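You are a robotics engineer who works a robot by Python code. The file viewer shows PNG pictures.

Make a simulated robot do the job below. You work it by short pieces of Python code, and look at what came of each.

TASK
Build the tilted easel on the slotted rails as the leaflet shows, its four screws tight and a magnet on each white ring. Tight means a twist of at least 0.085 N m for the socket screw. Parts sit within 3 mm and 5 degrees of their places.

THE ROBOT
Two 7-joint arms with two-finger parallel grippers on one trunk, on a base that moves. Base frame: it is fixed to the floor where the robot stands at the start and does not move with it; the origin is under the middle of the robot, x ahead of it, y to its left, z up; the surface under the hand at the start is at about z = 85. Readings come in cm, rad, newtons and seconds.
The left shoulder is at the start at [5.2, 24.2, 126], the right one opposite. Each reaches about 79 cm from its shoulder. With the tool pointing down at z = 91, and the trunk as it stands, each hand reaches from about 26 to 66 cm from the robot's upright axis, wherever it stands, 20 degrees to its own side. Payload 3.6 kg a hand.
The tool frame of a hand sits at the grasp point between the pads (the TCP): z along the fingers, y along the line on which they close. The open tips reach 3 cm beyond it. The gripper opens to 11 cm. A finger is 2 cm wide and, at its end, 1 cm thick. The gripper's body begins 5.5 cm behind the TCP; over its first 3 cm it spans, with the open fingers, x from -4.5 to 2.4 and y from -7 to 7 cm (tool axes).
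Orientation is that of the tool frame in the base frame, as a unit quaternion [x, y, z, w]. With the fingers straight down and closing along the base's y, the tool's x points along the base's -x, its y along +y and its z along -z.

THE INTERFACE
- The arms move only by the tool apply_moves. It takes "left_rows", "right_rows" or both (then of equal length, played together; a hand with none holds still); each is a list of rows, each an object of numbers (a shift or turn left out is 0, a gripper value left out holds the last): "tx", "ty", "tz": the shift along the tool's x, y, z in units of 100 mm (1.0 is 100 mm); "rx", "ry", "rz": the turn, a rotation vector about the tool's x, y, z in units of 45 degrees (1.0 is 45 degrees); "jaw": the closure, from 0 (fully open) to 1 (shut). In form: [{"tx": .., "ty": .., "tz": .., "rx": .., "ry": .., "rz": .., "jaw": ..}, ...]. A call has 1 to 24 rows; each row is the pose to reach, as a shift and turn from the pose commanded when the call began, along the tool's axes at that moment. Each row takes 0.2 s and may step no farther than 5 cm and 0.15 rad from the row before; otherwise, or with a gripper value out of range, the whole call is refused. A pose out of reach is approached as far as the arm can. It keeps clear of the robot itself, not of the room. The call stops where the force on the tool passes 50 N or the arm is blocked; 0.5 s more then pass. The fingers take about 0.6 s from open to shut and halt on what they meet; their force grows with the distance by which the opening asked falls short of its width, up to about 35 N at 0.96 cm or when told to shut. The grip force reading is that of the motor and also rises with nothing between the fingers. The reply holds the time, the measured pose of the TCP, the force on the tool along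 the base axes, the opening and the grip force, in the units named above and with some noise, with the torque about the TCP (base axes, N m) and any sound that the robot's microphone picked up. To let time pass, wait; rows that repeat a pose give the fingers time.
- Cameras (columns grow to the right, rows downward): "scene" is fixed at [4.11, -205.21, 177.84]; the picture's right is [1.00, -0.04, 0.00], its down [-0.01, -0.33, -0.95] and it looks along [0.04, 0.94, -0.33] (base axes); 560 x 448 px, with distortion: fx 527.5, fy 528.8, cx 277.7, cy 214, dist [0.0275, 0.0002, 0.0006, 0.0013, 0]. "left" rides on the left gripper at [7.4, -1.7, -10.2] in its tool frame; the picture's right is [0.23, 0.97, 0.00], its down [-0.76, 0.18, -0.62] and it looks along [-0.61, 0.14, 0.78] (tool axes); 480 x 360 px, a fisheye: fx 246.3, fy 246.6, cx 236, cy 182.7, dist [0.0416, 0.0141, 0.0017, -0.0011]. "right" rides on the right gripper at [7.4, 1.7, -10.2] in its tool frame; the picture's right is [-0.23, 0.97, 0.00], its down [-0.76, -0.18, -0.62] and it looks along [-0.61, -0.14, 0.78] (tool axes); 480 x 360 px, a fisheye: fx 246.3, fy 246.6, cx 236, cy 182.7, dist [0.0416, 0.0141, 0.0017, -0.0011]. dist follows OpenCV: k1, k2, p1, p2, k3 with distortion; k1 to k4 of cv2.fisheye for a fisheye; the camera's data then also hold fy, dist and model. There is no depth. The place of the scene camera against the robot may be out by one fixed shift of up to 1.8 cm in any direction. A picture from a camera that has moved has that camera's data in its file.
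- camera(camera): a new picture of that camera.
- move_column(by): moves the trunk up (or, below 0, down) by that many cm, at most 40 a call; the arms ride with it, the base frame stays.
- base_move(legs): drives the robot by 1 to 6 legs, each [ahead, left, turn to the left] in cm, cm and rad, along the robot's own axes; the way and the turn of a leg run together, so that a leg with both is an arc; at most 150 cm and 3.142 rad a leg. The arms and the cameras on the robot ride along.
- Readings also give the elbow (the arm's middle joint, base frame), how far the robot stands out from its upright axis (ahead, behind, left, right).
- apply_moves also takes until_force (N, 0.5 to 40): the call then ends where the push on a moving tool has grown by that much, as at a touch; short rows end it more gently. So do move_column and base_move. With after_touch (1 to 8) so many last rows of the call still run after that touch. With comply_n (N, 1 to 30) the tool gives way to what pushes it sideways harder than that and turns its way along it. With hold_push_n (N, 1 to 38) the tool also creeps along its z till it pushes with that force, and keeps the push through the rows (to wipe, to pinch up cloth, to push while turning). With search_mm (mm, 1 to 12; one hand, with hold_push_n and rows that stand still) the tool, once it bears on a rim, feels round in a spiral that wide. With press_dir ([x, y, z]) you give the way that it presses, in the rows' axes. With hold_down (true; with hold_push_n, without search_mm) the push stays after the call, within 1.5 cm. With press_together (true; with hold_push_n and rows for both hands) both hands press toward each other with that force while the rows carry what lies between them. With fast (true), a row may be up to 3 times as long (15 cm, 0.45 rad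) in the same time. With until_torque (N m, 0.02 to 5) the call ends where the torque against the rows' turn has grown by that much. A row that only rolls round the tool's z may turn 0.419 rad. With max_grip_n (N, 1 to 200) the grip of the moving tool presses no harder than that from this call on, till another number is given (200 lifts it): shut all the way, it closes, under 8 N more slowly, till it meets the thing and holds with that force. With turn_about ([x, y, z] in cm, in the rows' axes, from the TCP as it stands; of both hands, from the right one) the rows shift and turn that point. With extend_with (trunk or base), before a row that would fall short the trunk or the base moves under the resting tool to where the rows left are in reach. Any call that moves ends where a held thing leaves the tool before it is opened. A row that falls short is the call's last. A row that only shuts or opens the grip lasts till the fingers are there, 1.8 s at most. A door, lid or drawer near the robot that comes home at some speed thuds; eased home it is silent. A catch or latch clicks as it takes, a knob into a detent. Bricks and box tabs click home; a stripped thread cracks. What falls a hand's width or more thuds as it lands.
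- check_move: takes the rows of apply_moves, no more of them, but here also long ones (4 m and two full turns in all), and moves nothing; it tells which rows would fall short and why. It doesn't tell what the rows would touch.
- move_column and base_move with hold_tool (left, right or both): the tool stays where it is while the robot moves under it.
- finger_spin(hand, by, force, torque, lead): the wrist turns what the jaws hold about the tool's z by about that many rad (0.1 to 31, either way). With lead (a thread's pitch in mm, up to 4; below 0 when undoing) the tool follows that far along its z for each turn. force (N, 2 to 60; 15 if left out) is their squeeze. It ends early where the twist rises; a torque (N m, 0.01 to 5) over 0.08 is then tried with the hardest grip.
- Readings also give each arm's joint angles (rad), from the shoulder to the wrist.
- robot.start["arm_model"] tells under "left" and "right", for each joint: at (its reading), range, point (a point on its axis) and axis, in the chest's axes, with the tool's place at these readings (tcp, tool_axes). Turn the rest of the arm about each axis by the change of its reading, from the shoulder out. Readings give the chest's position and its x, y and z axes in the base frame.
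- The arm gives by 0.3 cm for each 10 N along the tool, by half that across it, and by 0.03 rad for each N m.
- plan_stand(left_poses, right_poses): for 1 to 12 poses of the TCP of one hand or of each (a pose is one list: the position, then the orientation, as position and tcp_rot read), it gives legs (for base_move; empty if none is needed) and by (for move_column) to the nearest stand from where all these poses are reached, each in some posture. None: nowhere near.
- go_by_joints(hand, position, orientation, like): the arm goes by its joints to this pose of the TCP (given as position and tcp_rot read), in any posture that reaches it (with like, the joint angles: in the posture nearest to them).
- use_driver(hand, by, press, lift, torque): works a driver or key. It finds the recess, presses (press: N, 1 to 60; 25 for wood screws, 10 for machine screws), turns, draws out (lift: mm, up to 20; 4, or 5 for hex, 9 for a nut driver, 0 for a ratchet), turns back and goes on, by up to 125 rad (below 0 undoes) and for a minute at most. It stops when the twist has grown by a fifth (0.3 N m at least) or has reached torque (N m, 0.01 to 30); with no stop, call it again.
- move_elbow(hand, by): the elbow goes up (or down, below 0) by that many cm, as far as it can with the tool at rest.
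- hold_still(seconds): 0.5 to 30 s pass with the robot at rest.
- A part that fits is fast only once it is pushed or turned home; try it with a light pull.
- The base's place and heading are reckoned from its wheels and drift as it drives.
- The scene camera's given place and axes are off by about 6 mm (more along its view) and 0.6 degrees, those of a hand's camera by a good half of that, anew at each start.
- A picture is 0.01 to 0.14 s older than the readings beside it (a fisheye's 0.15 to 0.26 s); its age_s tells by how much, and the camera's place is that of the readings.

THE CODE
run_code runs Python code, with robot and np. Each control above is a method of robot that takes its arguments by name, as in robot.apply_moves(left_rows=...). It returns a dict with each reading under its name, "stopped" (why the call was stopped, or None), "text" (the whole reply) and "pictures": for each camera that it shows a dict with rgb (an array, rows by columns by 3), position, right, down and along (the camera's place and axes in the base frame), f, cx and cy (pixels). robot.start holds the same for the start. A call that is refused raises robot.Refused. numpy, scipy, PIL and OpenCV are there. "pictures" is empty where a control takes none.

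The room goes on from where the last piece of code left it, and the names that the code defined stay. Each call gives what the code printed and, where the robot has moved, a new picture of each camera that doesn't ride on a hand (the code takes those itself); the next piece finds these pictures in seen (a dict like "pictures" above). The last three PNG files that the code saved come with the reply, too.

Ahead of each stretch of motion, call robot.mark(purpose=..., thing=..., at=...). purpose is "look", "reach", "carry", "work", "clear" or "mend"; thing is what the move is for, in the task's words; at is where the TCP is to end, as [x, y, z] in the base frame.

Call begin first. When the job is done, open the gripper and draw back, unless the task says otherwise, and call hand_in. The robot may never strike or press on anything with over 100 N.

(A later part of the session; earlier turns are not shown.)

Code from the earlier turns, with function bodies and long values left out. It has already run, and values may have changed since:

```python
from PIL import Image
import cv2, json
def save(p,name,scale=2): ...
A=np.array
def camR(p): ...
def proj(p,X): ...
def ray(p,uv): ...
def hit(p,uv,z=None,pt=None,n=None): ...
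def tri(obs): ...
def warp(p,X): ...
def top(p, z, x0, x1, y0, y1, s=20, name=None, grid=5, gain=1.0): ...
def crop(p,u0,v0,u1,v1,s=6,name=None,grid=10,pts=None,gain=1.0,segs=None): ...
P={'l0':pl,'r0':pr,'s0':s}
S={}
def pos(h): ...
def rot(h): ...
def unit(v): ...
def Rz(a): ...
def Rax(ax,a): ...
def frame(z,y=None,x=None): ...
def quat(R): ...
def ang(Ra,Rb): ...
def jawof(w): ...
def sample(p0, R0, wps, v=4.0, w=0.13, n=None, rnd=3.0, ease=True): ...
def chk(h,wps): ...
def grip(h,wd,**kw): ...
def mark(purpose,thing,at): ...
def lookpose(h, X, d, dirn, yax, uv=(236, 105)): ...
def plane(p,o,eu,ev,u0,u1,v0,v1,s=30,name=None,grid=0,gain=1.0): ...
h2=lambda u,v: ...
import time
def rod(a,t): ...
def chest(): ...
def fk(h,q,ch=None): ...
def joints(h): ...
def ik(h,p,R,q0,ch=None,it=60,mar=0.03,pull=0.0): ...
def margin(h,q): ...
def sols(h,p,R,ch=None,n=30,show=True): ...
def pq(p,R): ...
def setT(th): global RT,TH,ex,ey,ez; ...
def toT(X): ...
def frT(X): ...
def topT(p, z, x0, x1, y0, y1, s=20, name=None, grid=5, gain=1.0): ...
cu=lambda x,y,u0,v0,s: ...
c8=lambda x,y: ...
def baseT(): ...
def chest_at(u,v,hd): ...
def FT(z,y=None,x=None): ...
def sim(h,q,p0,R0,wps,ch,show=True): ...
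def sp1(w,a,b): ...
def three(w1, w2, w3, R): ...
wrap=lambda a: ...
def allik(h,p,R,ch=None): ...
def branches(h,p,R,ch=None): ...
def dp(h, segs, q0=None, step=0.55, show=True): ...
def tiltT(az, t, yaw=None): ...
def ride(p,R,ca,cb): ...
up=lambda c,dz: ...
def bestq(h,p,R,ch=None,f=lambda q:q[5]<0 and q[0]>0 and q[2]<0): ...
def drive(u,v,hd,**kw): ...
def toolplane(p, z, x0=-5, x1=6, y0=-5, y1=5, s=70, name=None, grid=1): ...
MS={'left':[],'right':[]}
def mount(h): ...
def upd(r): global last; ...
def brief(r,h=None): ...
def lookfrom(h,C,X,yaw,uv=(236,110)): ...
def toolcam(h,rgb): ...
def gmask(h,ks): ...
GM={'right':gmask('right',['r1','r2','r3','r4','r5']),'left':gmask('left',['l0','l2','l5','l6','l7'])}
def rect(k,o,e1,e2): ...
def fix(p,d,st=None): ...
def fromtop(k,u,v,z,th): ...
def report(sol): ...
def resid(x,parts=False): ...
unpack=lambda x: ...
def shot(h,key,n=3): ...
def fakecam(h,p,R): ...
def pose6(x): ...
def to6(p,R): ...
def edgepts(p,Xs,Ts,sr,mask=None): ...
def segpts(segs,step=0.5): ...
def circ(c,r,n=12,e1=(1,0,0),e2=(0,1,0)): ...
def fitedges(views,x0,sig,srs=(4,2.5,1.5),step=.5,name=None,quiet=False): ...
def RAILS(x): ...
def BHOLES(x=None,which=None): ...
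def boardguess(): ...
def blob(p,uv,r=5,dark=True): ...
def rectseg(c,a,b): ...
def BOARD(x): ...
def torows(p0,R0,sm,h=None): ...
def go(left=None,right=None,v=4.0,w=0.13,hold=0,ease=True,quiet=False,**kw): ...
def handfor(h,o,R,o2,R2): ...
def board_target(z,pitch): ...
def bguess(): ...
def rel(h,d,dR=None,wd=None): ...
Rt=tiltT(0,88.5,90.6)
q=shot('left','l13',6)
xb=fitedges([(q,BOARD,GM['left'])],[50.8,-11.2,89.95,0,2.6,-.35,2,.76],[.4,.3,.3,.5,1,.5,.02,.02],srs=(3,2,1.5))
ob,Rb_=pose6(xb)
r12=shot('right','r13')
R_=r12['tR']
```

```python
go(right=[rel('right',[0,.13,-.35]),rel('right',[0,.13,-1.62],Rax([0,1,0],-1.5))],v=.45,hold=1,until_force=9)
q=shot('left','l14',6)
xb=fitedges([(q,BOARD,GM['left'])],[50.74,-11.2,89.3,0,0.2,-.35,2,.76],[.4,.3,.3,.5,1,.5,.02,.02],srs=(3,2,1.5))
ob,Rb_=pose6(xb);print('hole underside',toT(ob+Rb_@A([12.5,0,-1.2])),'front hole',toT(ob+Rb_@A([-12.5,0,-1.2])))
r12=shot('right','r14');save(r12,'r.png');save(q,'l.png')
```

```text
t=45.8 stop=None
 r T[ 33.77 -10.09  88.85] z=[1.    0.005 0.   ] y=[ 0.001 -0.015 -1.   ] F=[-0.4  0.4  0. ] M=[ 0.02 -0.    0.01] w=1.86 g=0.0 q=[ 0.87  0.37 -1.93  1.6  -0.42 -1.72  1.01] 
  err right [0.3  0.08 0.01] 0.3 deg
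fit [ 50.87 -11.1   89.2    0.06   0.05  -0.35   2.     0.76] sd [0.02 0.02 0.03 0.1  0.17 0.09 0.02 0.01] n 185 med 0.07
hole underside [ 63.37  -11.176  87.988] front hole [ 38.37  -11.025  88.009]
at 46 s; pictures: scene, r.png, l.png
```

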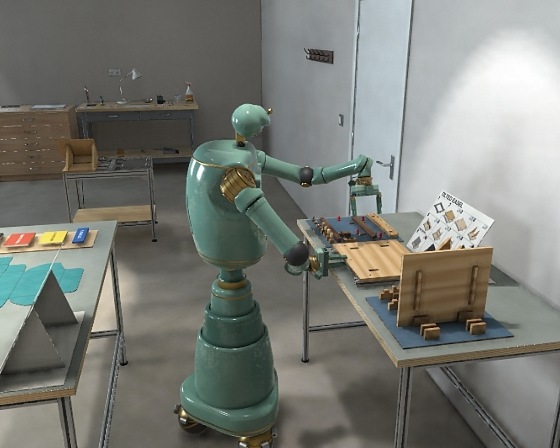

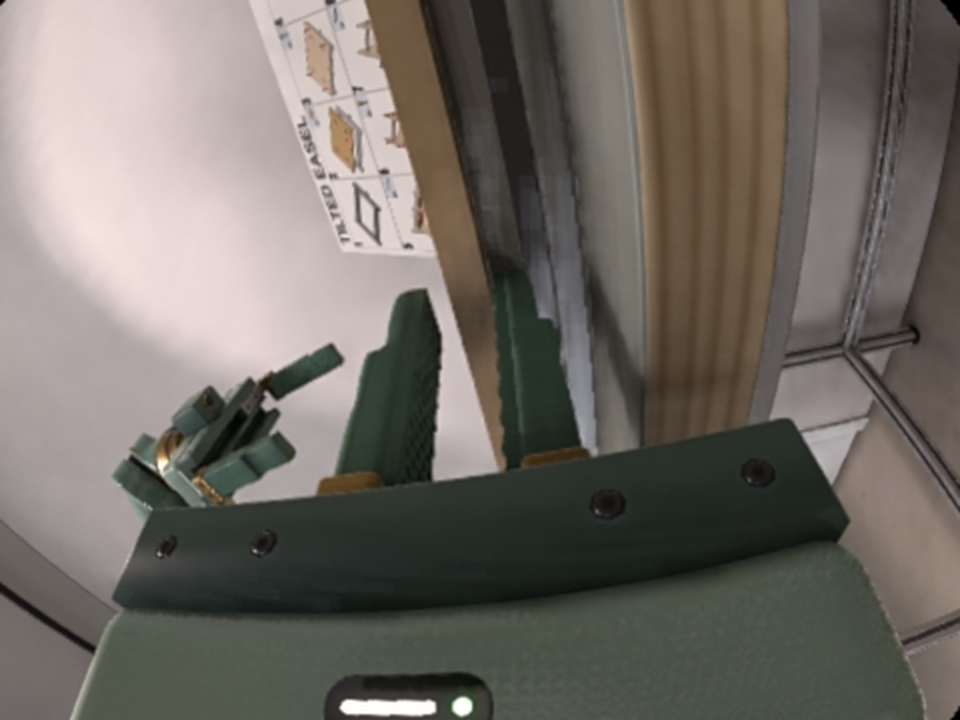

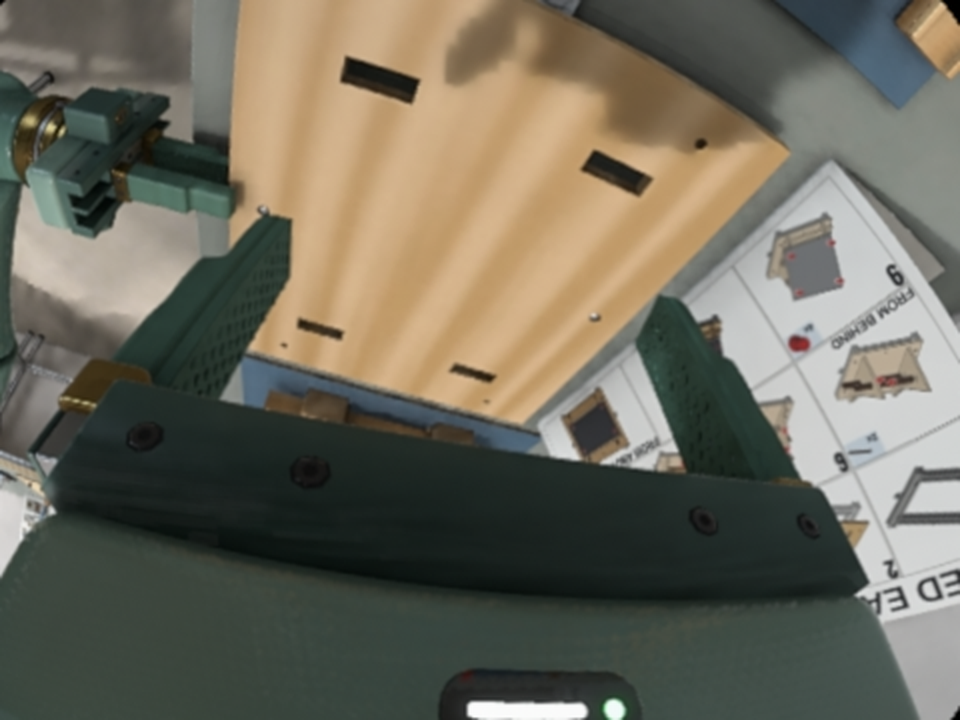

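```python
for k in['l8','l9','l10','l11','l12','l13','l14']:
    p=P[k];g0=cv2.cvtColor(P['l8']['rgb'],cv2.COLOR_RGB2GRAY)[110:200,370:470].astype(np.float32);g1_=cv2.cvtColor(p['rgb'],cv2.COLOR_RGB2GRAY)[110:200,370:470].astype(np.float32)
    print(k,toT(p['position']),p['along'],np.round(cv2.phaseCorrelate(g0,g1_)[0],2))
print(np.std([m[0] for m in MS['left']],0),np.std([m[0] for m in MS['right']],0),mount('left')[0],mount('right')[0])
for i in range(3):
    print(toT(robot.camera(camera='left')['pictures']['left']['position']));time.sleep(.3)
topT(P['l6'],87.9,33,54,12,52,32,'l.png',grid=1)
```

```text
l8 [ 46.885  12.391 113.595] [ 0.372 -0.737 -0.564] [0. 0.]
l9 [ 46.875  12.393 113.605] [ 0.372 -0.737 -0.564] [-0.12  0.05]
l10 [ 46.887  12.401 113.585] [ 0.372 -0.737 -0.564] [-0.1 -0. ]
l11 [ 46.889  12.411 113.585] [ 0.372 -0.737 -0.564] [-0.1 -0. ]
l12 [ 46.858  12.406 113.595] [ 0.372 -0.737 -0.564] [-0.06 -0.11]
l13 [ 46.84   12.419 113.605] [ 0.373 -0.737 -0.564] [-0.11 -0.03]
l14 [ 46.865  12.506 113.584] [ 0.373 -0.736 -0.565] [-0.08 -0.03]
[0.045 0.062 0.077] [0.087 0.114 0.082] [  7.361  -1.679 -10.233] [  7.334   1.727 -10.159]
[ 46.654  13.169 113.74 ]
[ 46.654  13.169 113.74 ]
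[ 46.654  13.169 113.74 ]
at 46 s; pictures: l.png
```

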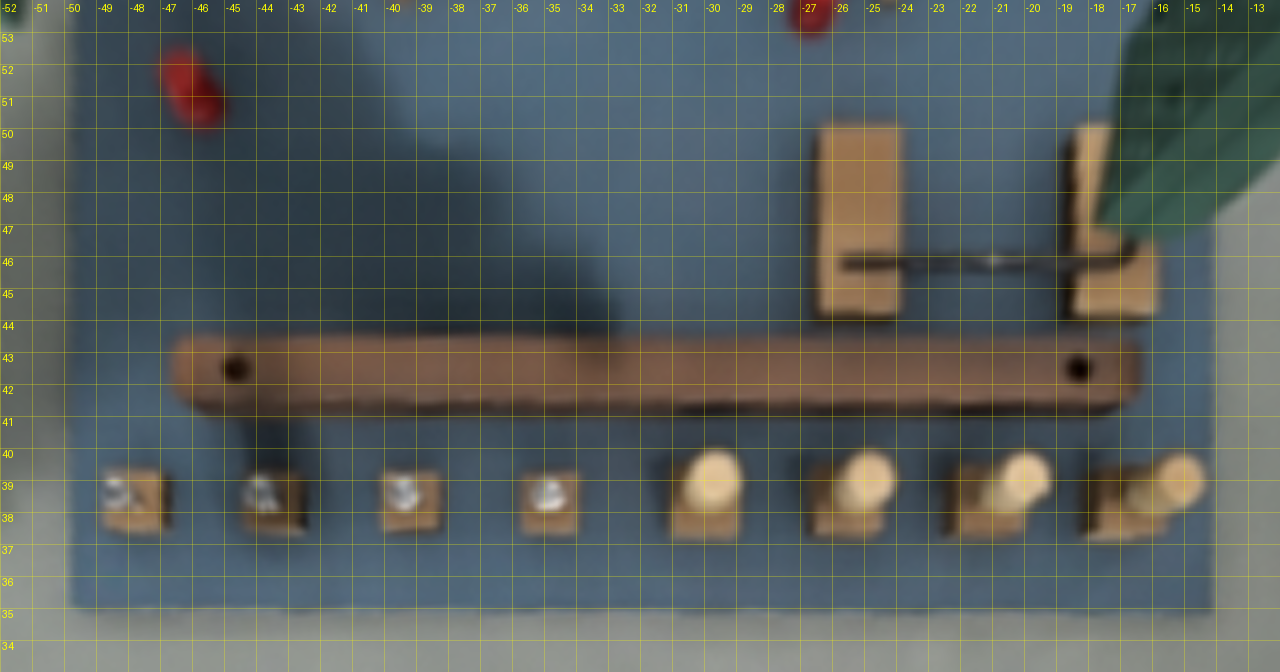

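```python
def marg(h,p,R,ch):
    o=[x for x in allik(h,frT(p),R,ch) if x[0][5]<0 and x[0][2]<0 and x[0][0]>0]
    if not o: return -1
    return max(min(x[1],x[0][3]-.35) for x in o)
PS=np.radians(np.arange(0,360,10))
tl=[('left',[38.6,34.9,90.5]),('left',[38.6,48.3,90.5]),('left',[40.8,4.4,92]),('left',[60.8,4.4,92]),('left',[40.7,-26.6,92]),('left',[60.7,-26.7,92]),('left',[60.7,-26.7,101]),('right',[54,-51,100]),('right',[54,.4,104]),('right',[54,-22,104])]
for b in[(10,-6,-20),(10,-10,-15),(8,-10,-20),(10,-14,-10),(10,-12,-20),(8,-14,-15),(12,-12,-10),(6,-12,-25)]:
    ch=chest_at(*b);print(b,np.round([marg(h,p,tiltT(0,0,-30 if h=='left' else 0),ch) for h,p in tl],2))
```

```text
(10, -6, -20) [ 0.23  0.54  0.05  0.71  0.36  0.29  0.36  0.9  -1.    0.58]
(10, -10, -15) [ 0.34  0.61  0.06  0.76  0.39  0.31  0.37  0.89 -1.    0.6 ]
(8, -10, -20) [ 0.38  0.56  0.05  0.76  0.5   0.43  0.49  0.87 -1.    0.43]
(10, -14, -10) [ 0.47  0.7   0.09  0.83  0.42  0.32  0.37  0.87 -1.    0.61]
(10, -12, -20) [ 0.4   0.52 -1.    0.66  0.54  0.55  0.59  0.89 -1.    0.42]
(8, -14, -15) [ 0.5   0.66  0.09  0.83  0.53  0.44  0.49  0.89 -1.    0.45]
(12, -12, -10) [ 0.37  0.65  0.05  0.75  0.35  0.27  0.32  0.81 -1.    0.7 ]
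(6, -12, -25) [ 0.48  0.5   0.04  0.75  0.68  0.64  0.7   0.6  -1.    0.19]
at 46 s; pictures: none, as the robot has not moved
```

```python
ch=chest_at(10,-12,-15)
branches('left',frT([40.8,4.4,92]),tiltT(0,0,-30),ch);print();branches('right',frT([54,.4,104]),tiltT(0,0,0),ch)
for dz in(0,8,14):
  for b in[(10,-10,-15),(5,-12,-25),(10,-18,-5),(5,-18,-15),(8,-18,-10)]:
    ch=up(chest_at(*b),dz);print(dz,b,np.round([max(marg(h,p,tiltT(0,0,y),ch) for y in (-60,0)) for h,p in tl],2))
```

```text
j6+1 n=2 [-0.02  0.62 -0.34  2.47  2.52  2.79  2.43] m=0.04 elbow [ 26.  27. 100.] ez range 100 103
    j6+1 n=6 [ 1.01  1.13 -1.56  2.47 -2.73  1.72 -2.55] m=0.04 elbow [ 40.  33. 117.] ez range 113 133
    j6-1 n=10 [-0.02  0.62 -0.34  2.47  1.83 -2.79  1.74] m=0.04 elbow [ 26.  27. 100.] ez range 100 133

    none
0 (10, -10, -15) [ 0.34  0.61  0.06  0.76  0.39  0.31  0.37  0.89 -1.    0.6 ]
0 (5, -12, -25) [ 0.5   0.53  0.07  0.8   0.69  0.63  0.68  0.51 -1.    0.15]
0 (10, -18, -5) [ 0.62  0.65  0.14  0.92  0.46  0.32  0.37  0.74 -1.    0.61]
0 (5, -18, -15) [ 0.67  0.53  0.17  0.97  0.67  0.53  0.58  0.9  -1.    0.27]
0 (8, -18, -10) [ 0.65  0.65  0.14  0.91  0.56  0.43  0.48  0.87 -1.    0.46]
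8 (10, -10, -15) [ 0.54  0.6   0.26  0.94  0.37  0.08  0.32  1.01 -1.    0.59]
8 (5, -12, -25) [ 0.68  0.2   0.27  0.97  0.65  0.38  0.64  0.33 -1.    0.12]
8 (10, -18, -5) [-1.    0.3   0.34  1.07  0.45  0.2   0.33  0.83 -1.    0.6 ]
8 (5, -18, -15) [ 0.88  0.14  0.36  1.02  0.64  0.3   0.54  0.83 -1.    0.24]
8 (8, -18, -10) [ 0.57  0.07  0.33  1.07  0.54  0.32  0.44  1.03 -1.    0.45]
14 (10, -10, -15) [ 0.72  0.52  0.45  1.05  0.33 -1.    0.23  0.87 -1.    0.56]
14 (5, -12, -25) [ 0.1   0.13  0.46  1.01  0.61 -1.    0.51 -1.   -1.    0.05]
14 (10, -18, -5) [ 0.99  0.53  0.52  0.88  0.42 -1.    0.26  0.96 -1.    0.58]
14 (5, -18, -15) [ 1.05  0.35  0.55  0.82  0.6  -1.    0.44  0.68 -1.    0.19]
14 (8, -18, -10) [ 1.02  0.48  0.52  0.88  0.51 -1.    0.37  1.   -1.    0.42]
at 46 s; pictures: none, as the robot has not moved
```

```python
BASEP=xb[:6].copy()
ra=rel('right',[-3.5,0,0.2],wd=3.5);rb=(frT([28,-18,100]),tiltT(0,65,75),4.5);rc=(frT([28,-33,119]),tiltT(0,22,5),4.5)
lc=(frT([40,35,100]),tiltT(0,0,0),2.4)
chk('right',[ra,rb,rc]);chk('left',[lc])
```

```text
right 7 rows: right hand would fall short: row 4, 5 (row 4: joint 4 at its end (1 is at the shoulder); short by 2.6 cm and 0.14 rad; another posture of the arm reaches the last pose; with extend_with the robot looks for a place from which the rows are in reach)
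left 5 rows: every row is in reach
at 46 s; pictures: scene
```

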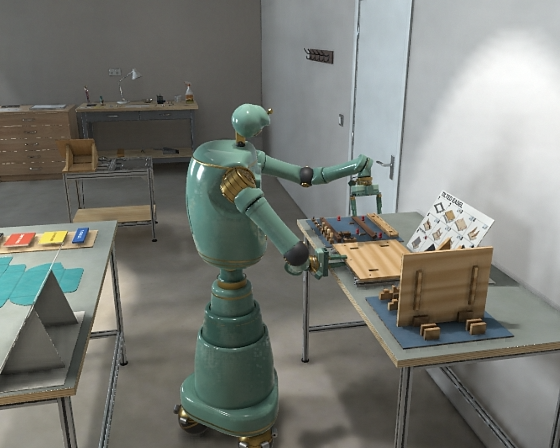

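```python
rb=(frT([33,-17,101]),tiltT(0,55,70),4.5);rc=(frT([31,-33,119]),tiltT(0,15,5),4.5)
c=chk('right',[ra,rb,rc])
if 'every row' in c['text']:
    mark('clear','base board',ra[0]);go(right=[ra],v=2,quiet=True)
    mark('reach','screw',lc[0]);go(right=[rb,rc],left=[lc])
    q=shot('left','l15',4)
```

```text
right 8 rows: every row is in reach
t=51.2 stop=None
 l T[39.98 34.99 99.98] z=[ 0.     0.004 -1.   ] y=[0.001 1.    0.004] F=[-1.1  0.9 -0.1] M=[-0.03 -0.    0.  ] w=2.34 g=0.0 q=[ 0.93  1.18 -0.88  1.79  1.97 -2.    1.36]
 r T[ 30.44 -32.97 118.81] z=[ 0.262  0.002 -0.965] y=[-0.085  0.996 -0.021] F=[-0.1 -0.3  0.2] M=[0.01 0.03 0.  ] w=4.46 g=0.1 q=[ 1.69  1.02 -1.24  1.95  2.26 -2.1   1.36] 
  err left [-0.02 -0.01 -0.02] 0.3 deg
  err right [-0.56  0.03 -0.19] 0.2 deg
at 51 s; pictures: scene
```

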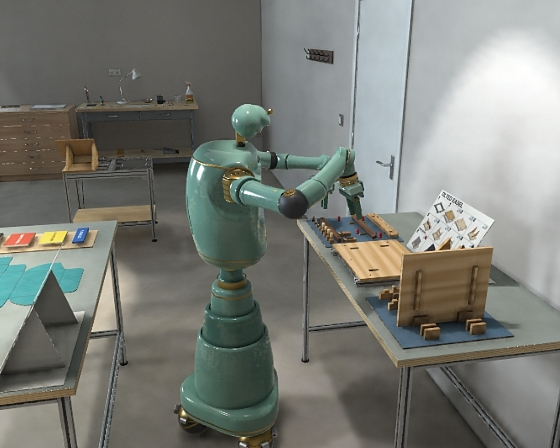

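```python
mark('reach','screw',lc[0])
drive(4.5,-18,-14,hold_tool='left')
q=shot('left','l16',6);save(q,'l.png');topT(q,87.94,34,44,26,52,50,'r.png',grid=1);topT(P['l15'],87.94,34,44,26,52,50,'s.png',grid=1)
```

```text
t=57.5 stop=None
 l T[ 39.41  34.93 100.04] z=[-0.001  0.004 -1.   ] y=[0.    1.    0.004] F=[ 0.1  0.4 -0.1] M=[ 0.01 -0.    0.02] w=2.34 g=0.1 q=[ 0.73  2.04 -1.28  1.89  2.09 -1.08  0.38]
 r T[ 42.54 -56.54 118.76] z=[ 0.261 -0.014 -0.965] y=[-0.025  0.999 -0.021] F=[ 0.2 -0.  -0.7] M=[0.   0.   0.03] w=4.46 g=0.1 q=[ 1.69  1.02 -1.24  1.95  2.26 -2.1   1.36] 
base [  3.935 -18.433 -14.104]
at 58 s; pictures: scene, l.png, r.png, s.png
```

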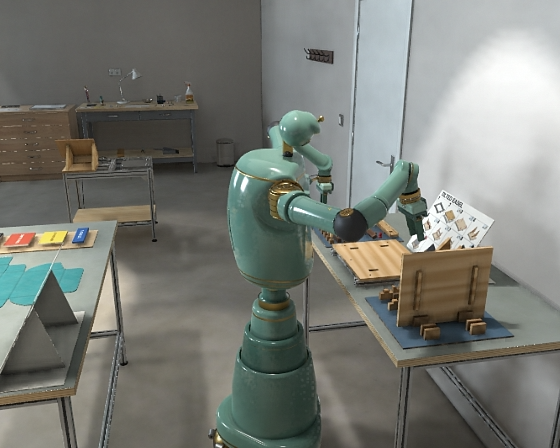

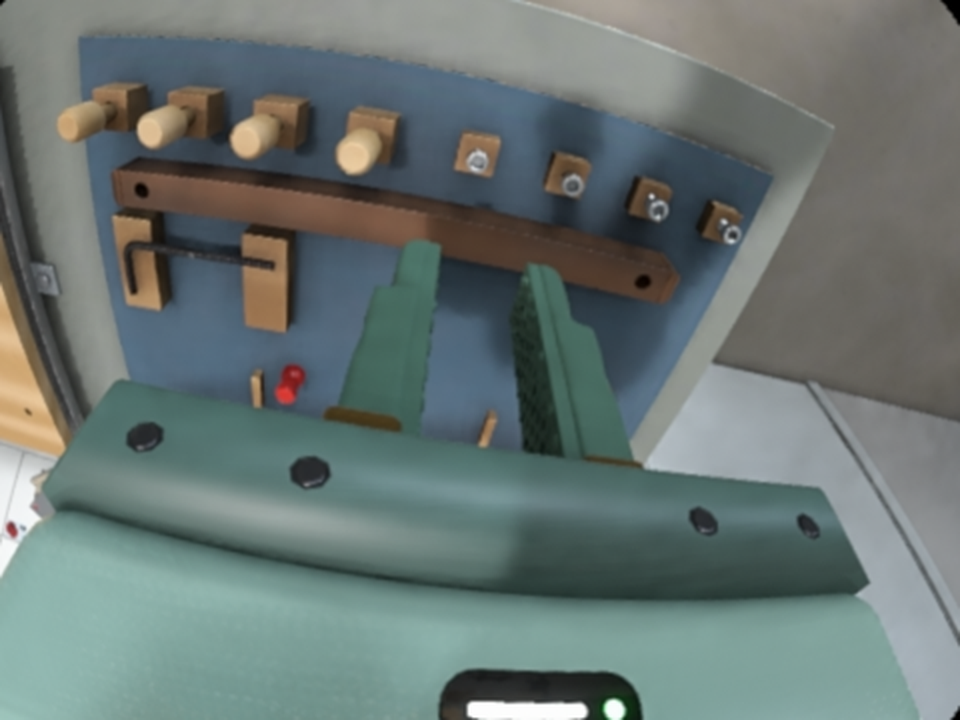

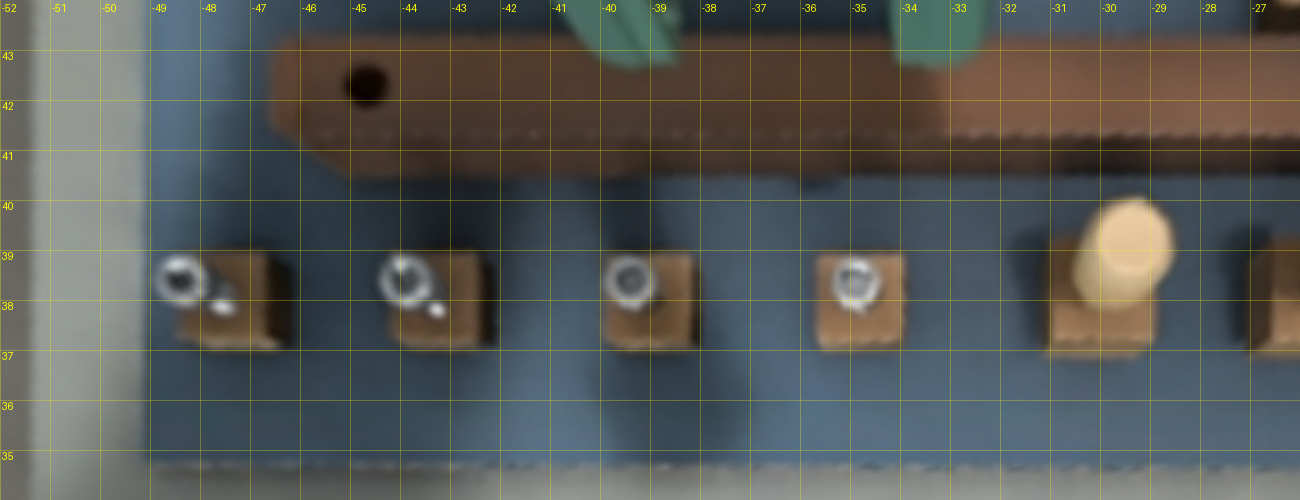

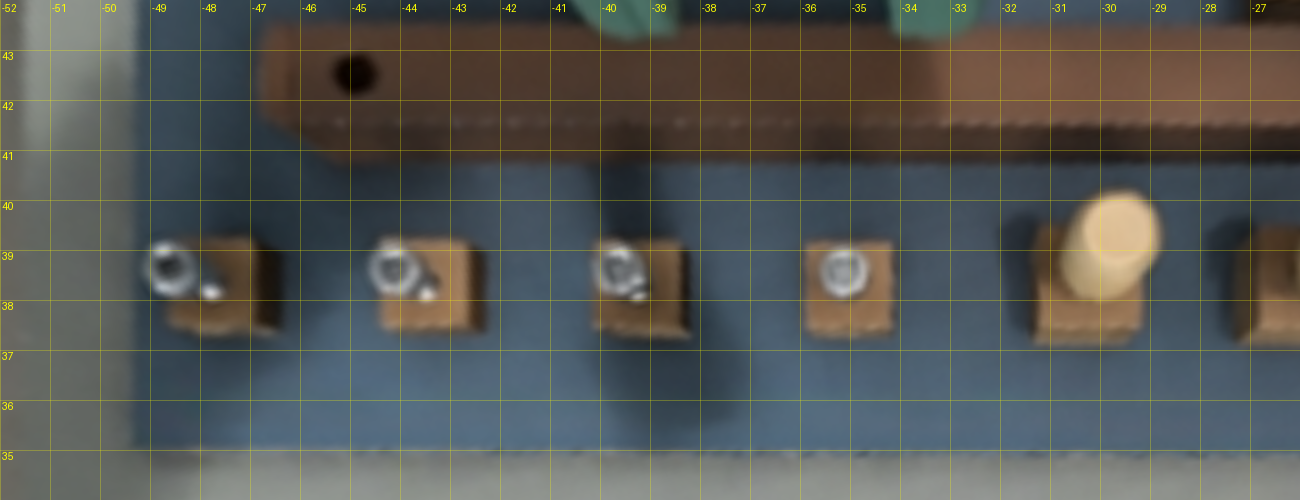

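```python
SCR=[[38.35,34.88],[38.36,39.38],[38.38,43.88],[38.39,48.38]]
Rd=tiltT(0,0,0);TIPZ=2.77
t=frT(SCR[0]+[87.95-.45+TIPZ]);mark('reach','screw',t)
go(left=[(t+[0,0,2],Rd),(t,Rd,None,1.0)],v=3)
q=shot('left','l17',4);toolplane(q,TIPZ-.45,-2,2.5,-3,3,150,'l.png',grid=.5);save(q,'r.png')
```

```text
t=59.2 stop=None
 l T[38.64 34.7  90.27] z=[-0.002  0.003 -1.   ] y=[0.003 1.    0.003] F=[-0.2 -0.7 -0.2] M=[-0.   -0.01  0.04] w=2.34 g=0.1 q=[ 0.67  1.85 -1.45  1.79  1.88 -0.81  0.37] 
  err left [ 0.29 -0.18 -0.  ] 0.3 deg
at 59 s; pictures: scene, l.png, r.png
```

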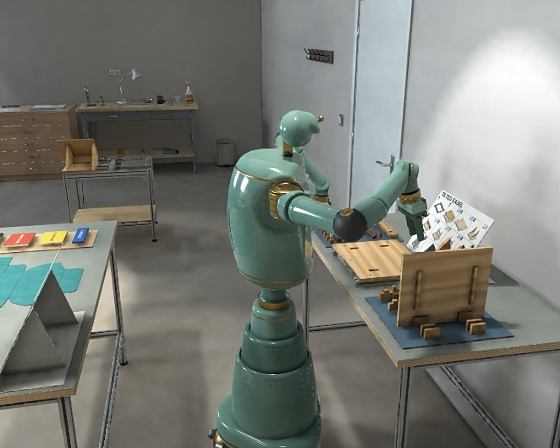

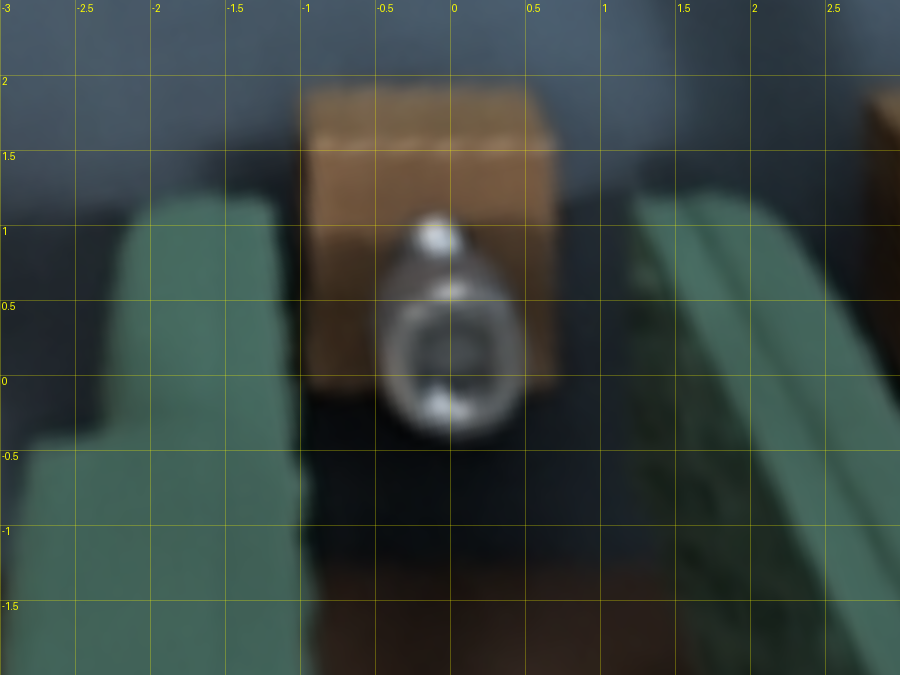

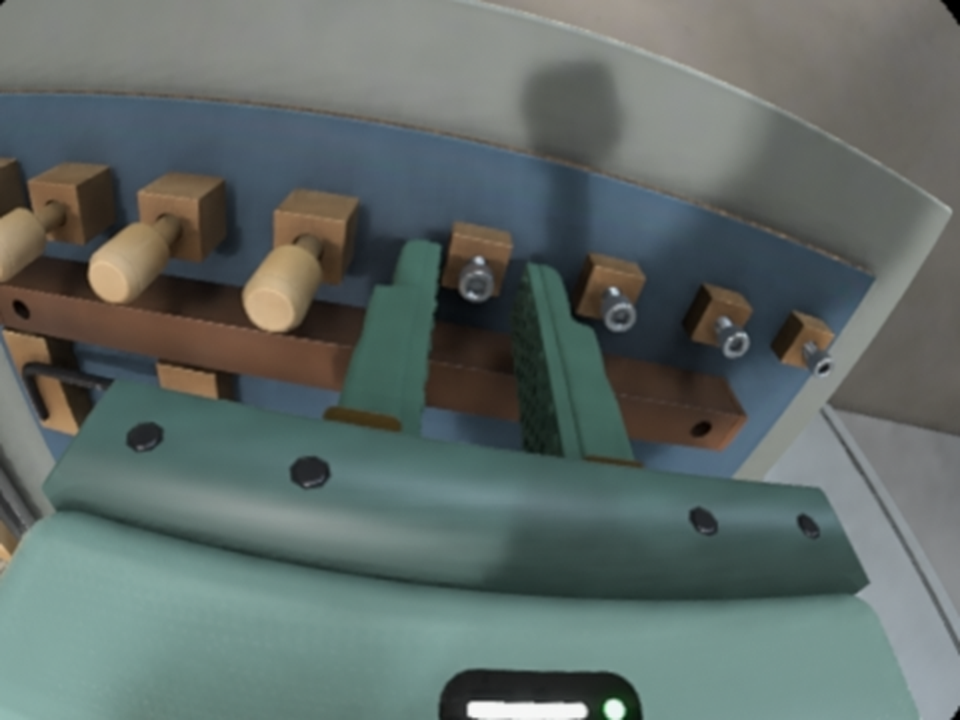

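```python
print([(k,P[k].get('base')) for k in ['l8','l13','l14','l15','l16','l17']],S['chest position'])
grip('left',0,max_grip_n=20)
mark('carry','screw',frT([40.8,4.4,94]))
go(left=[rel('left',[0,0,6.5])],v=2.5)
q=shot('left','l18',4);save(q,'r.png');print(baseT(),S['chest position'])
plane(q,q['tp'],q['tR'][:,1],-q['tR'][:,2],-2,2,-7,-1,150,'l.png',grid=.5)
```

```text
[('l8', array([-10.172,   3.158, -10.609])), ('l13', array([-10.172,   3.158, -10.609])), ('l14', array([-10.172,   3.158, -10.609])), ('l15', array([-10.172,   3.158, -10.609])), ('l16', array([  3.935, -18.433, -14.104])), ('l17', array([  3.935, -18.433, -14.104]))] [10.18, -17.26, 126.21]
t=60.3 stop=None
 l T[38.58 34.7  90.28] z=[-0.002  0.004 -1.   ] y=[0.003 1.    0.004] F=[ 1.1 -0.4  1.1] M=[-0.02  0.01  0.01] w=0.86 g=22.6 q=[ 0.66  1.85 -1.45  1.79  1.88 -0.81  0.37] 
t=61.5 stop=None
 l T[38.46 34.82 96.63] z=[-0.001  0.005 -1.   ] y=[0.004 1.    0.005] F=[-0.5  1.2 -0.2] M=[-0.01  0.01  0.02] w=0.86 g=22.6 q=[ 0.72  2.   -1.37  1.89  2.   -0.97  0.37] 
  err left [-0.12  0.12 -0.15] 0.1 deg
[  3.935 -18.433 -14.104] [10.33, -17.37, 126.25]
at 62 s; pictures: scene, r.png, l.png
```

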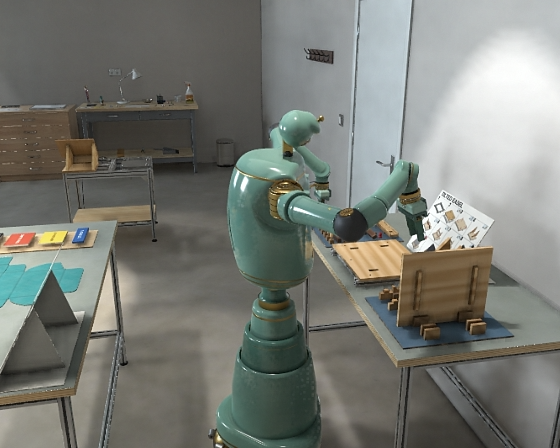

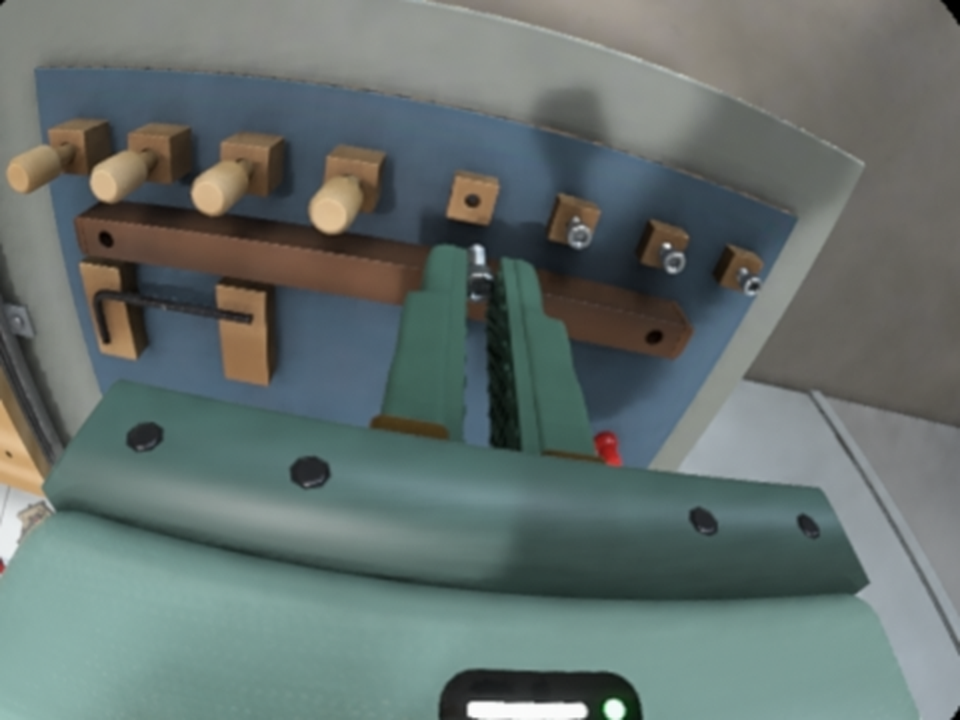

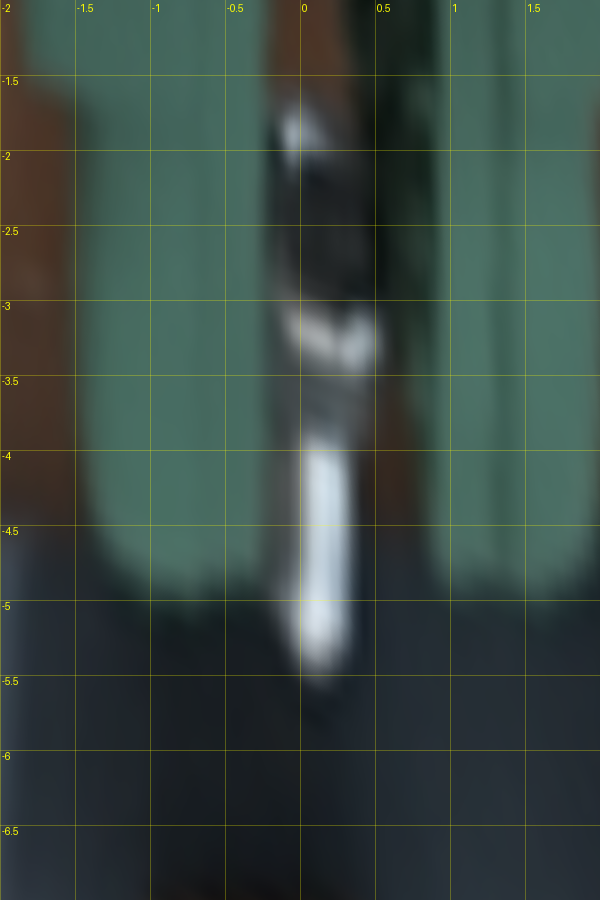

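```python
ims=[]
for k in['l15','l16','l17','l18']:
    q=P[k];print(k,toT(q['tp']),'bar hole',toT(hit(q,blob(q,proj(q,frT([42.35,44.75,88.05])),7),z=88.05)),'bar hole R',toT(hit(q,blob(q,proj(q,frT([42.35,18.4,88.05])),6),z=88.05)))
    ims.append(topT(q,87.95,36,44,37,50,50,grid=1))
W=Image.new('RGB',(1300,800))
for i,a in enumerate(ims): W.paste(a,((i%2)*650,(i//2)*400))
W.save('s.png')
print([np.round(m[0],2) for m in MS['left'][-6:]])
```

```text
l15 [39.981 34.994 99.985] bar hole [42.463 44.836 88.05 ] bar hole R [42.405 18.565 88.05 ]
l16 [ 39.414  34.926 100.044] bar hole [42.223 44.612 88.05 ] bar hole R [42.205 18.281 88.05 ]
l17 [38.637 34.699 90.265] bar hole [42.325 44.361 88.05 ] bar hole R [42.261 18.3   88.05 ]
l18 [38.464 34.822 96.634] bar hole [42.441 44.536 88.05 ] bar hole R [42.366 18.139 88.05 ]
[array([  7.39,  -1.63, -10.14]), array([  7.3 ,  -1.58, -10.18]), array([  7.54,  -1.56, -10.36]), array([  7.29,  -1.69, -10.17]), array([  7.29,  -1.69, -10.17]), array([  7.28,  -1.7 , -10.05])]
at 62 s; pictures: s.png
```

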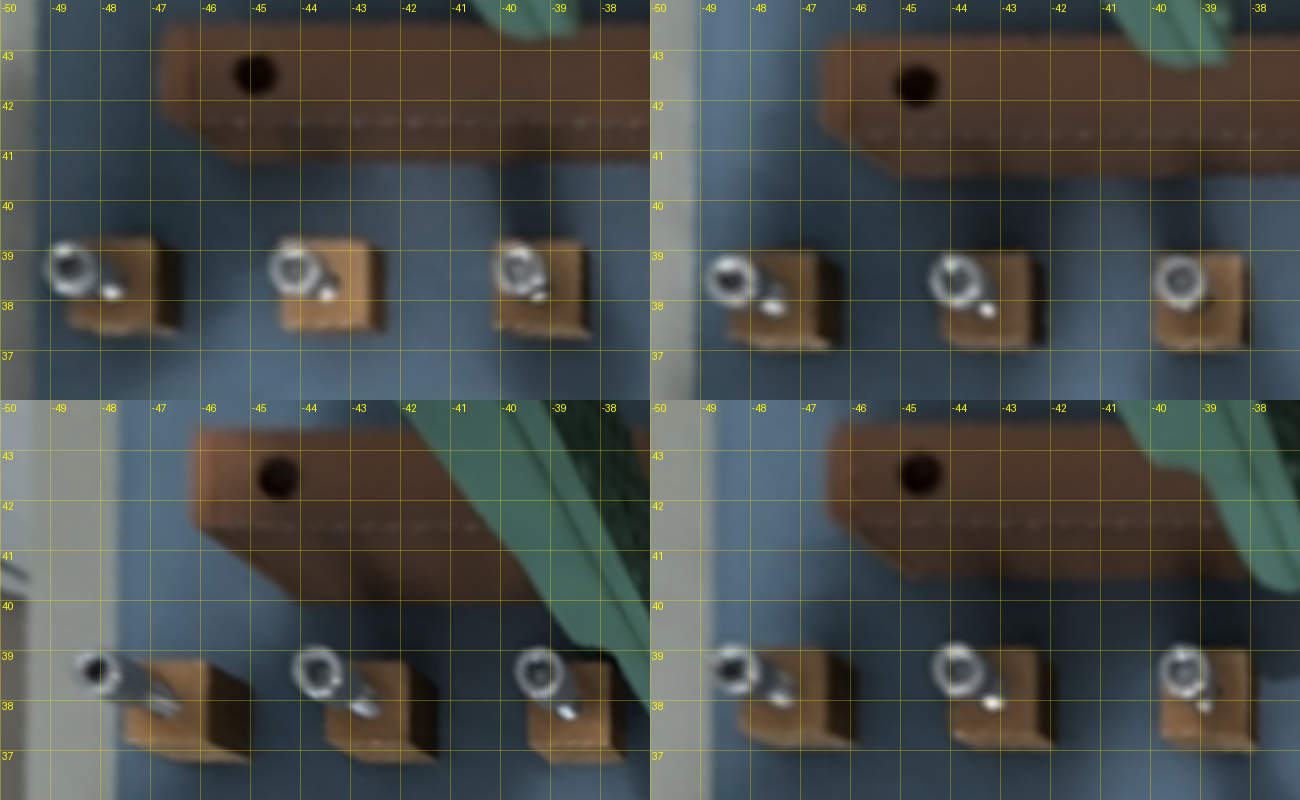

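```python
BP=A([50.72,-11.27,89.22,0,0,-.3])
def onboard(x,y,z=0): o,R=pose6(BP);return o+R@A([x,y,z])
SZ=4.92
hl=onboard(10,15.5);mark('carry','screw',hl+[0,0,SZ-1.2])
Rh=tiltT(0,0,-15)
go(left=[(frT([48,21,98]),None),(hl+[0,0,SZ+1.3],Rh)])
def holefit(key,show=True):
    q=shot('left',key,5)
    x=fitedges([(q,BOARD,GM['left']|FM['left'])],np.r_[BP,2,.76],[.4,.4,.3,.2,.2,.4,.01,.01],srs=(5,3,1.5),name='s.png' if show else None)
    return q,x
FM={'left':np.zeros((360,480),np.uint8),'right':np.zeros((360,480),np.uint8)};FM['left'][116:,175:315]=1
GM0=dict(GM);GM['left']=GM['left'].copy()
q,x=holefit('l19');save(q,'r.png')
```

```text
t=64.2 stop=None
 l T[60.95  4.43 95.71] z=[ 0.002 -0.007 -1.   ] y=[ 0.257  0.966 -0.007] F=[0.5 0.4 0.2] M=[0.02 0.01 0.  ] w=0.86 g=22.5 q=[ 1.    0.9  -0.95  1.54  1.83 -1.98  1.14] 
  err left [0.15 0.26 0.27] 0.4 deg
fit [ 50.8  -11.18  89.16   0.     0.03  -0.33   2.     0.76] sd [0.04 0.04 0.08 0.17 0.19 0.15 0.01 0.01] n 50 med 0.19
at 64 s; pictures: scene, s.png, r.png
```

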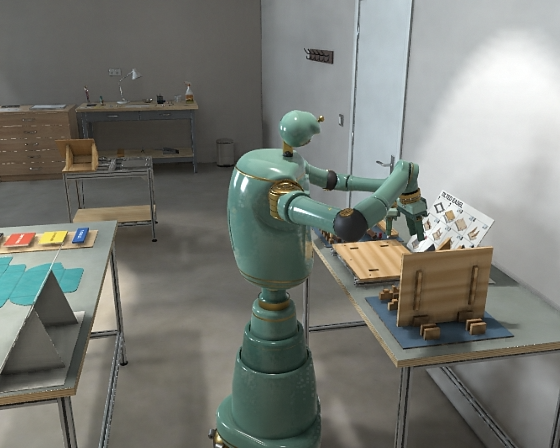

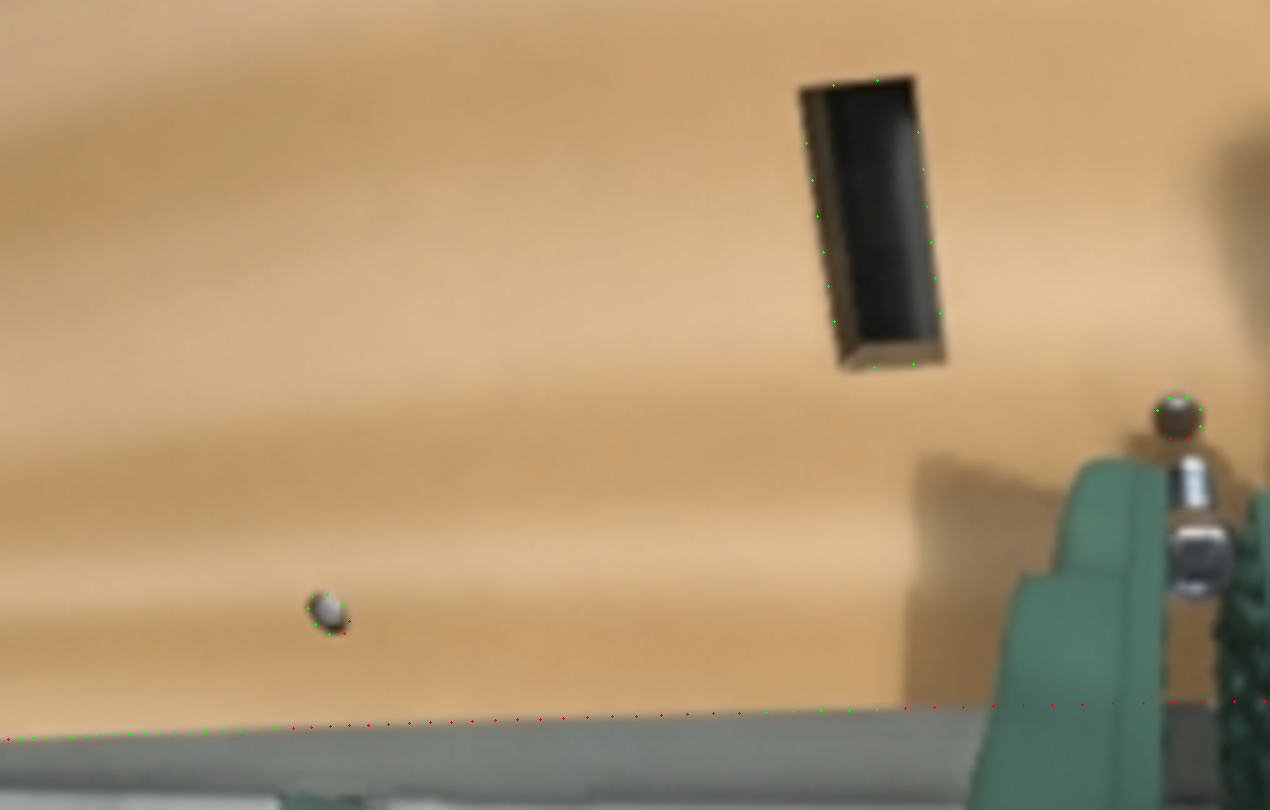

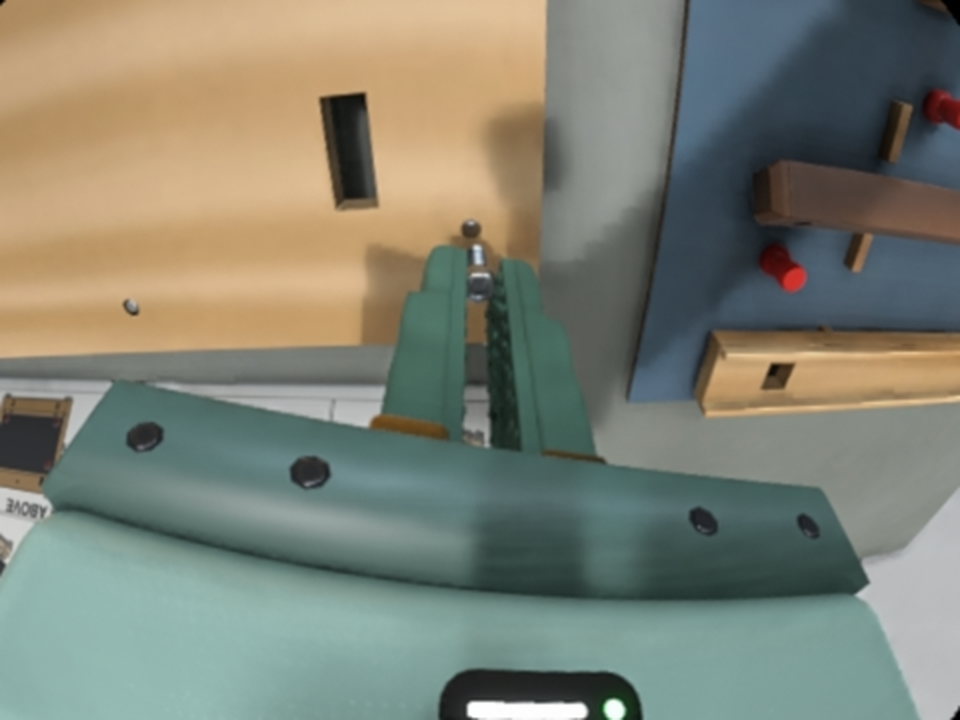

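```python
def screwview(q,name):
    a=toolplane(q,SZ,-1.5,2,-1.5,1.5,150,grid=.5);b=toolplane(q,2.32,-1.5,2,-1.5,1.5,150,grid=.5)
    W=Image.new('RGB',(900,525));W.paste(a,(0,0));W.paste(b,(450,0));W.save(name)
def holepos(q,x,hx,hy):
    o,R=pose6(x);g_=o+R@A([hx,hy,0]);return hit(q,blob(q,proj(q,g_),7),z=g_[2]),g_
screwview(q,'l.png')
H,g_=holepos(q,x,10,15.5);print(toT(H),toT(g_),'in tool',q['tR'].T@(H-q['tp']))
```

```text
[60.935  4.243 89.159] [60.889  4.267 89.159] in tool [-0.008 -0.146  6.556]
at 64 s; pictures: l.png
```

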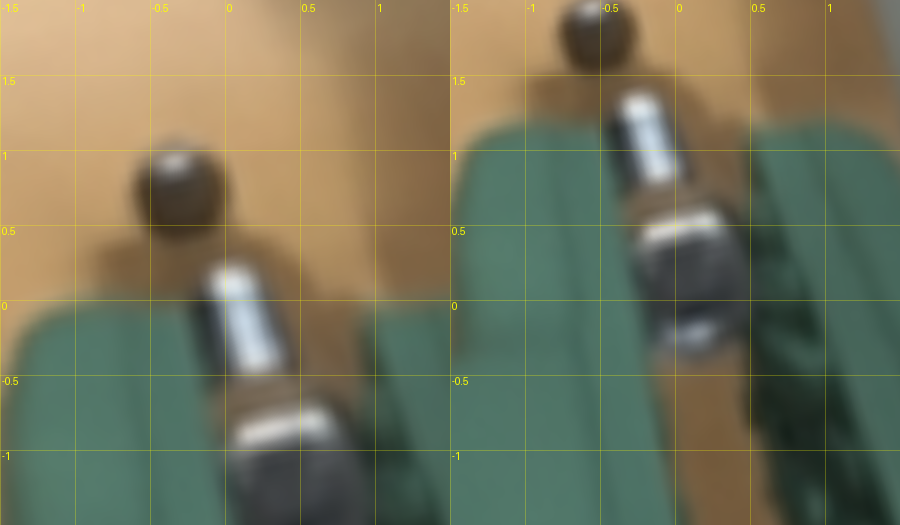

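```python
def tl_(h,d,wd=None,v=None,dR=None):
    t=(pos(h)+rot(h)@A(d,float),rot(h) if dR is None else rot(h)@dR,wd);return t if v is None else t+(v,)
def insert_screw(q,H,tip=(0.05,0.02),depth=1.7):
    d=q['tR'].T@(H-q['tp']);dx,dy=d[0]-tip[0],d[1]-tip[1];gap=d[2]-SZ;z0=pos('left')[2]
    go(left=[tl_('left',[dx,dy,gap-.6],v=.5),tl_('left',[dx,dy,gap+depth],v=.25)],ease=False,until_force=3)
    print('tip below the board top by %.2f'%(z0-pos('left')[2]-gap))
insert_screw(q,H)
q=shot('left','l20',4);crop(q,190,90,290,180,9,'l.png',grid=0)
```

```text
t=67.3 stop=stopped in row 12 (left hand): the force on the tool changed by as much as was asked; the commanded pose now lies on the row's line, as far along as the tool got
 l T[60.81  4.12 92.63] z=[ 0.003 -0.003 -1.   ] y=[ 0.254  0.967 -0.002] F=[-0.1  2.5  2.6] M=[ 0.04  0.03 -0.01] w=0.85 g=22.8 q=[ 0.94  0.87 -0.95  1.49  1.74 -1.9   1.08] stopped in row 12 (left hand): the force on the tool changed by as much as was asked; the commanded pose now lies on the row's line, as far along as the tool got
  err left [-0.16 -0.12  0.25] 0.3 deg
tip below the board top by 1.45
at 67 s; pictures: scene, l.png
```

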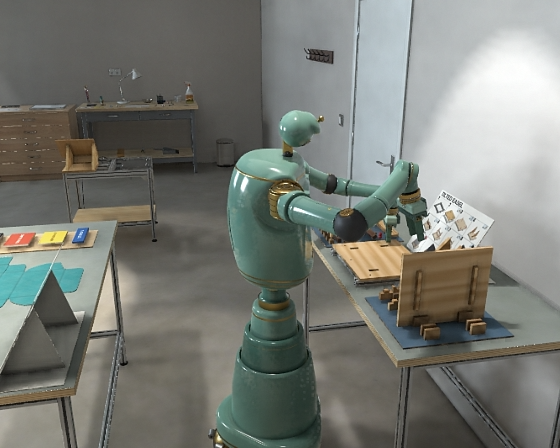

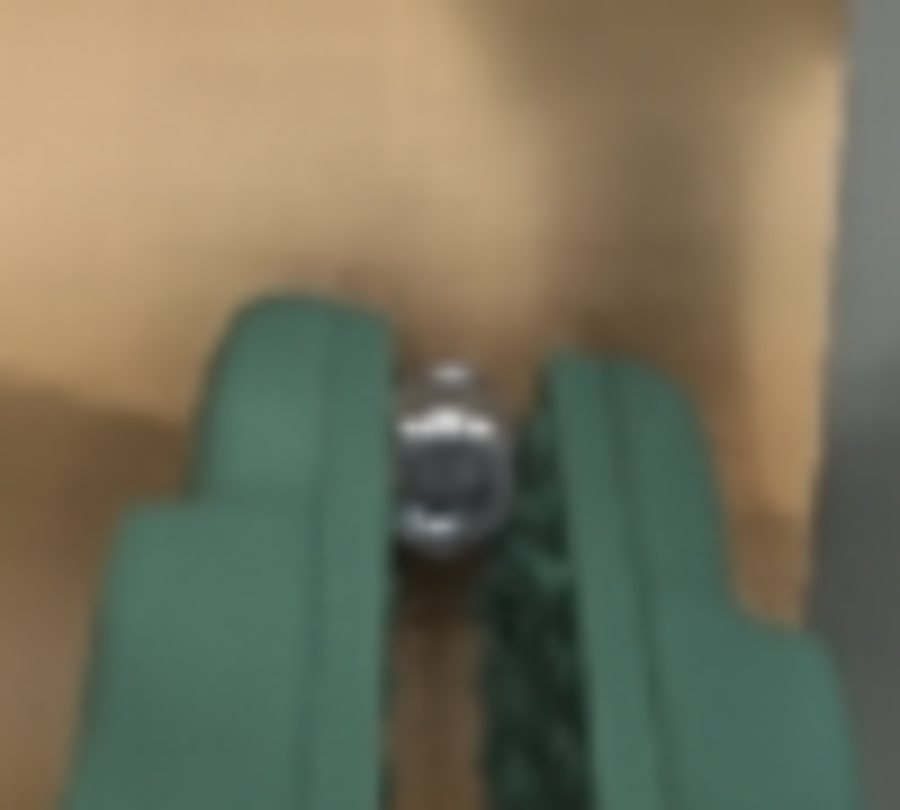

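```python
mark('work','screw',pos('left')-[0,0,.55])
r=upd(robot.finger_spin(hand='left',by=31,force=15,torque=0.15,lead=1.0));brief(r,'left')
q=shot('left','l21',4);crop(q,190,90,290,180,9,'l.png',grid=0)
```

```text
t=130.2 stop=None
 l T[60.71  4.16 92.33] z=[ 0.004 -0.006 -1.   ] y=[-0.721 -0.693  0.001] F=[-0.1 -0.6  0.6] M=[-0.   -0.01  0.01] w=1.57 g=0.1 q=[ 0.92  0.86 -0.92  1.5   1.73 -1.91 -2.61] fingers rolled: 22.515 | strokes: 8
at 130 s; pictures: scene, l.png
```

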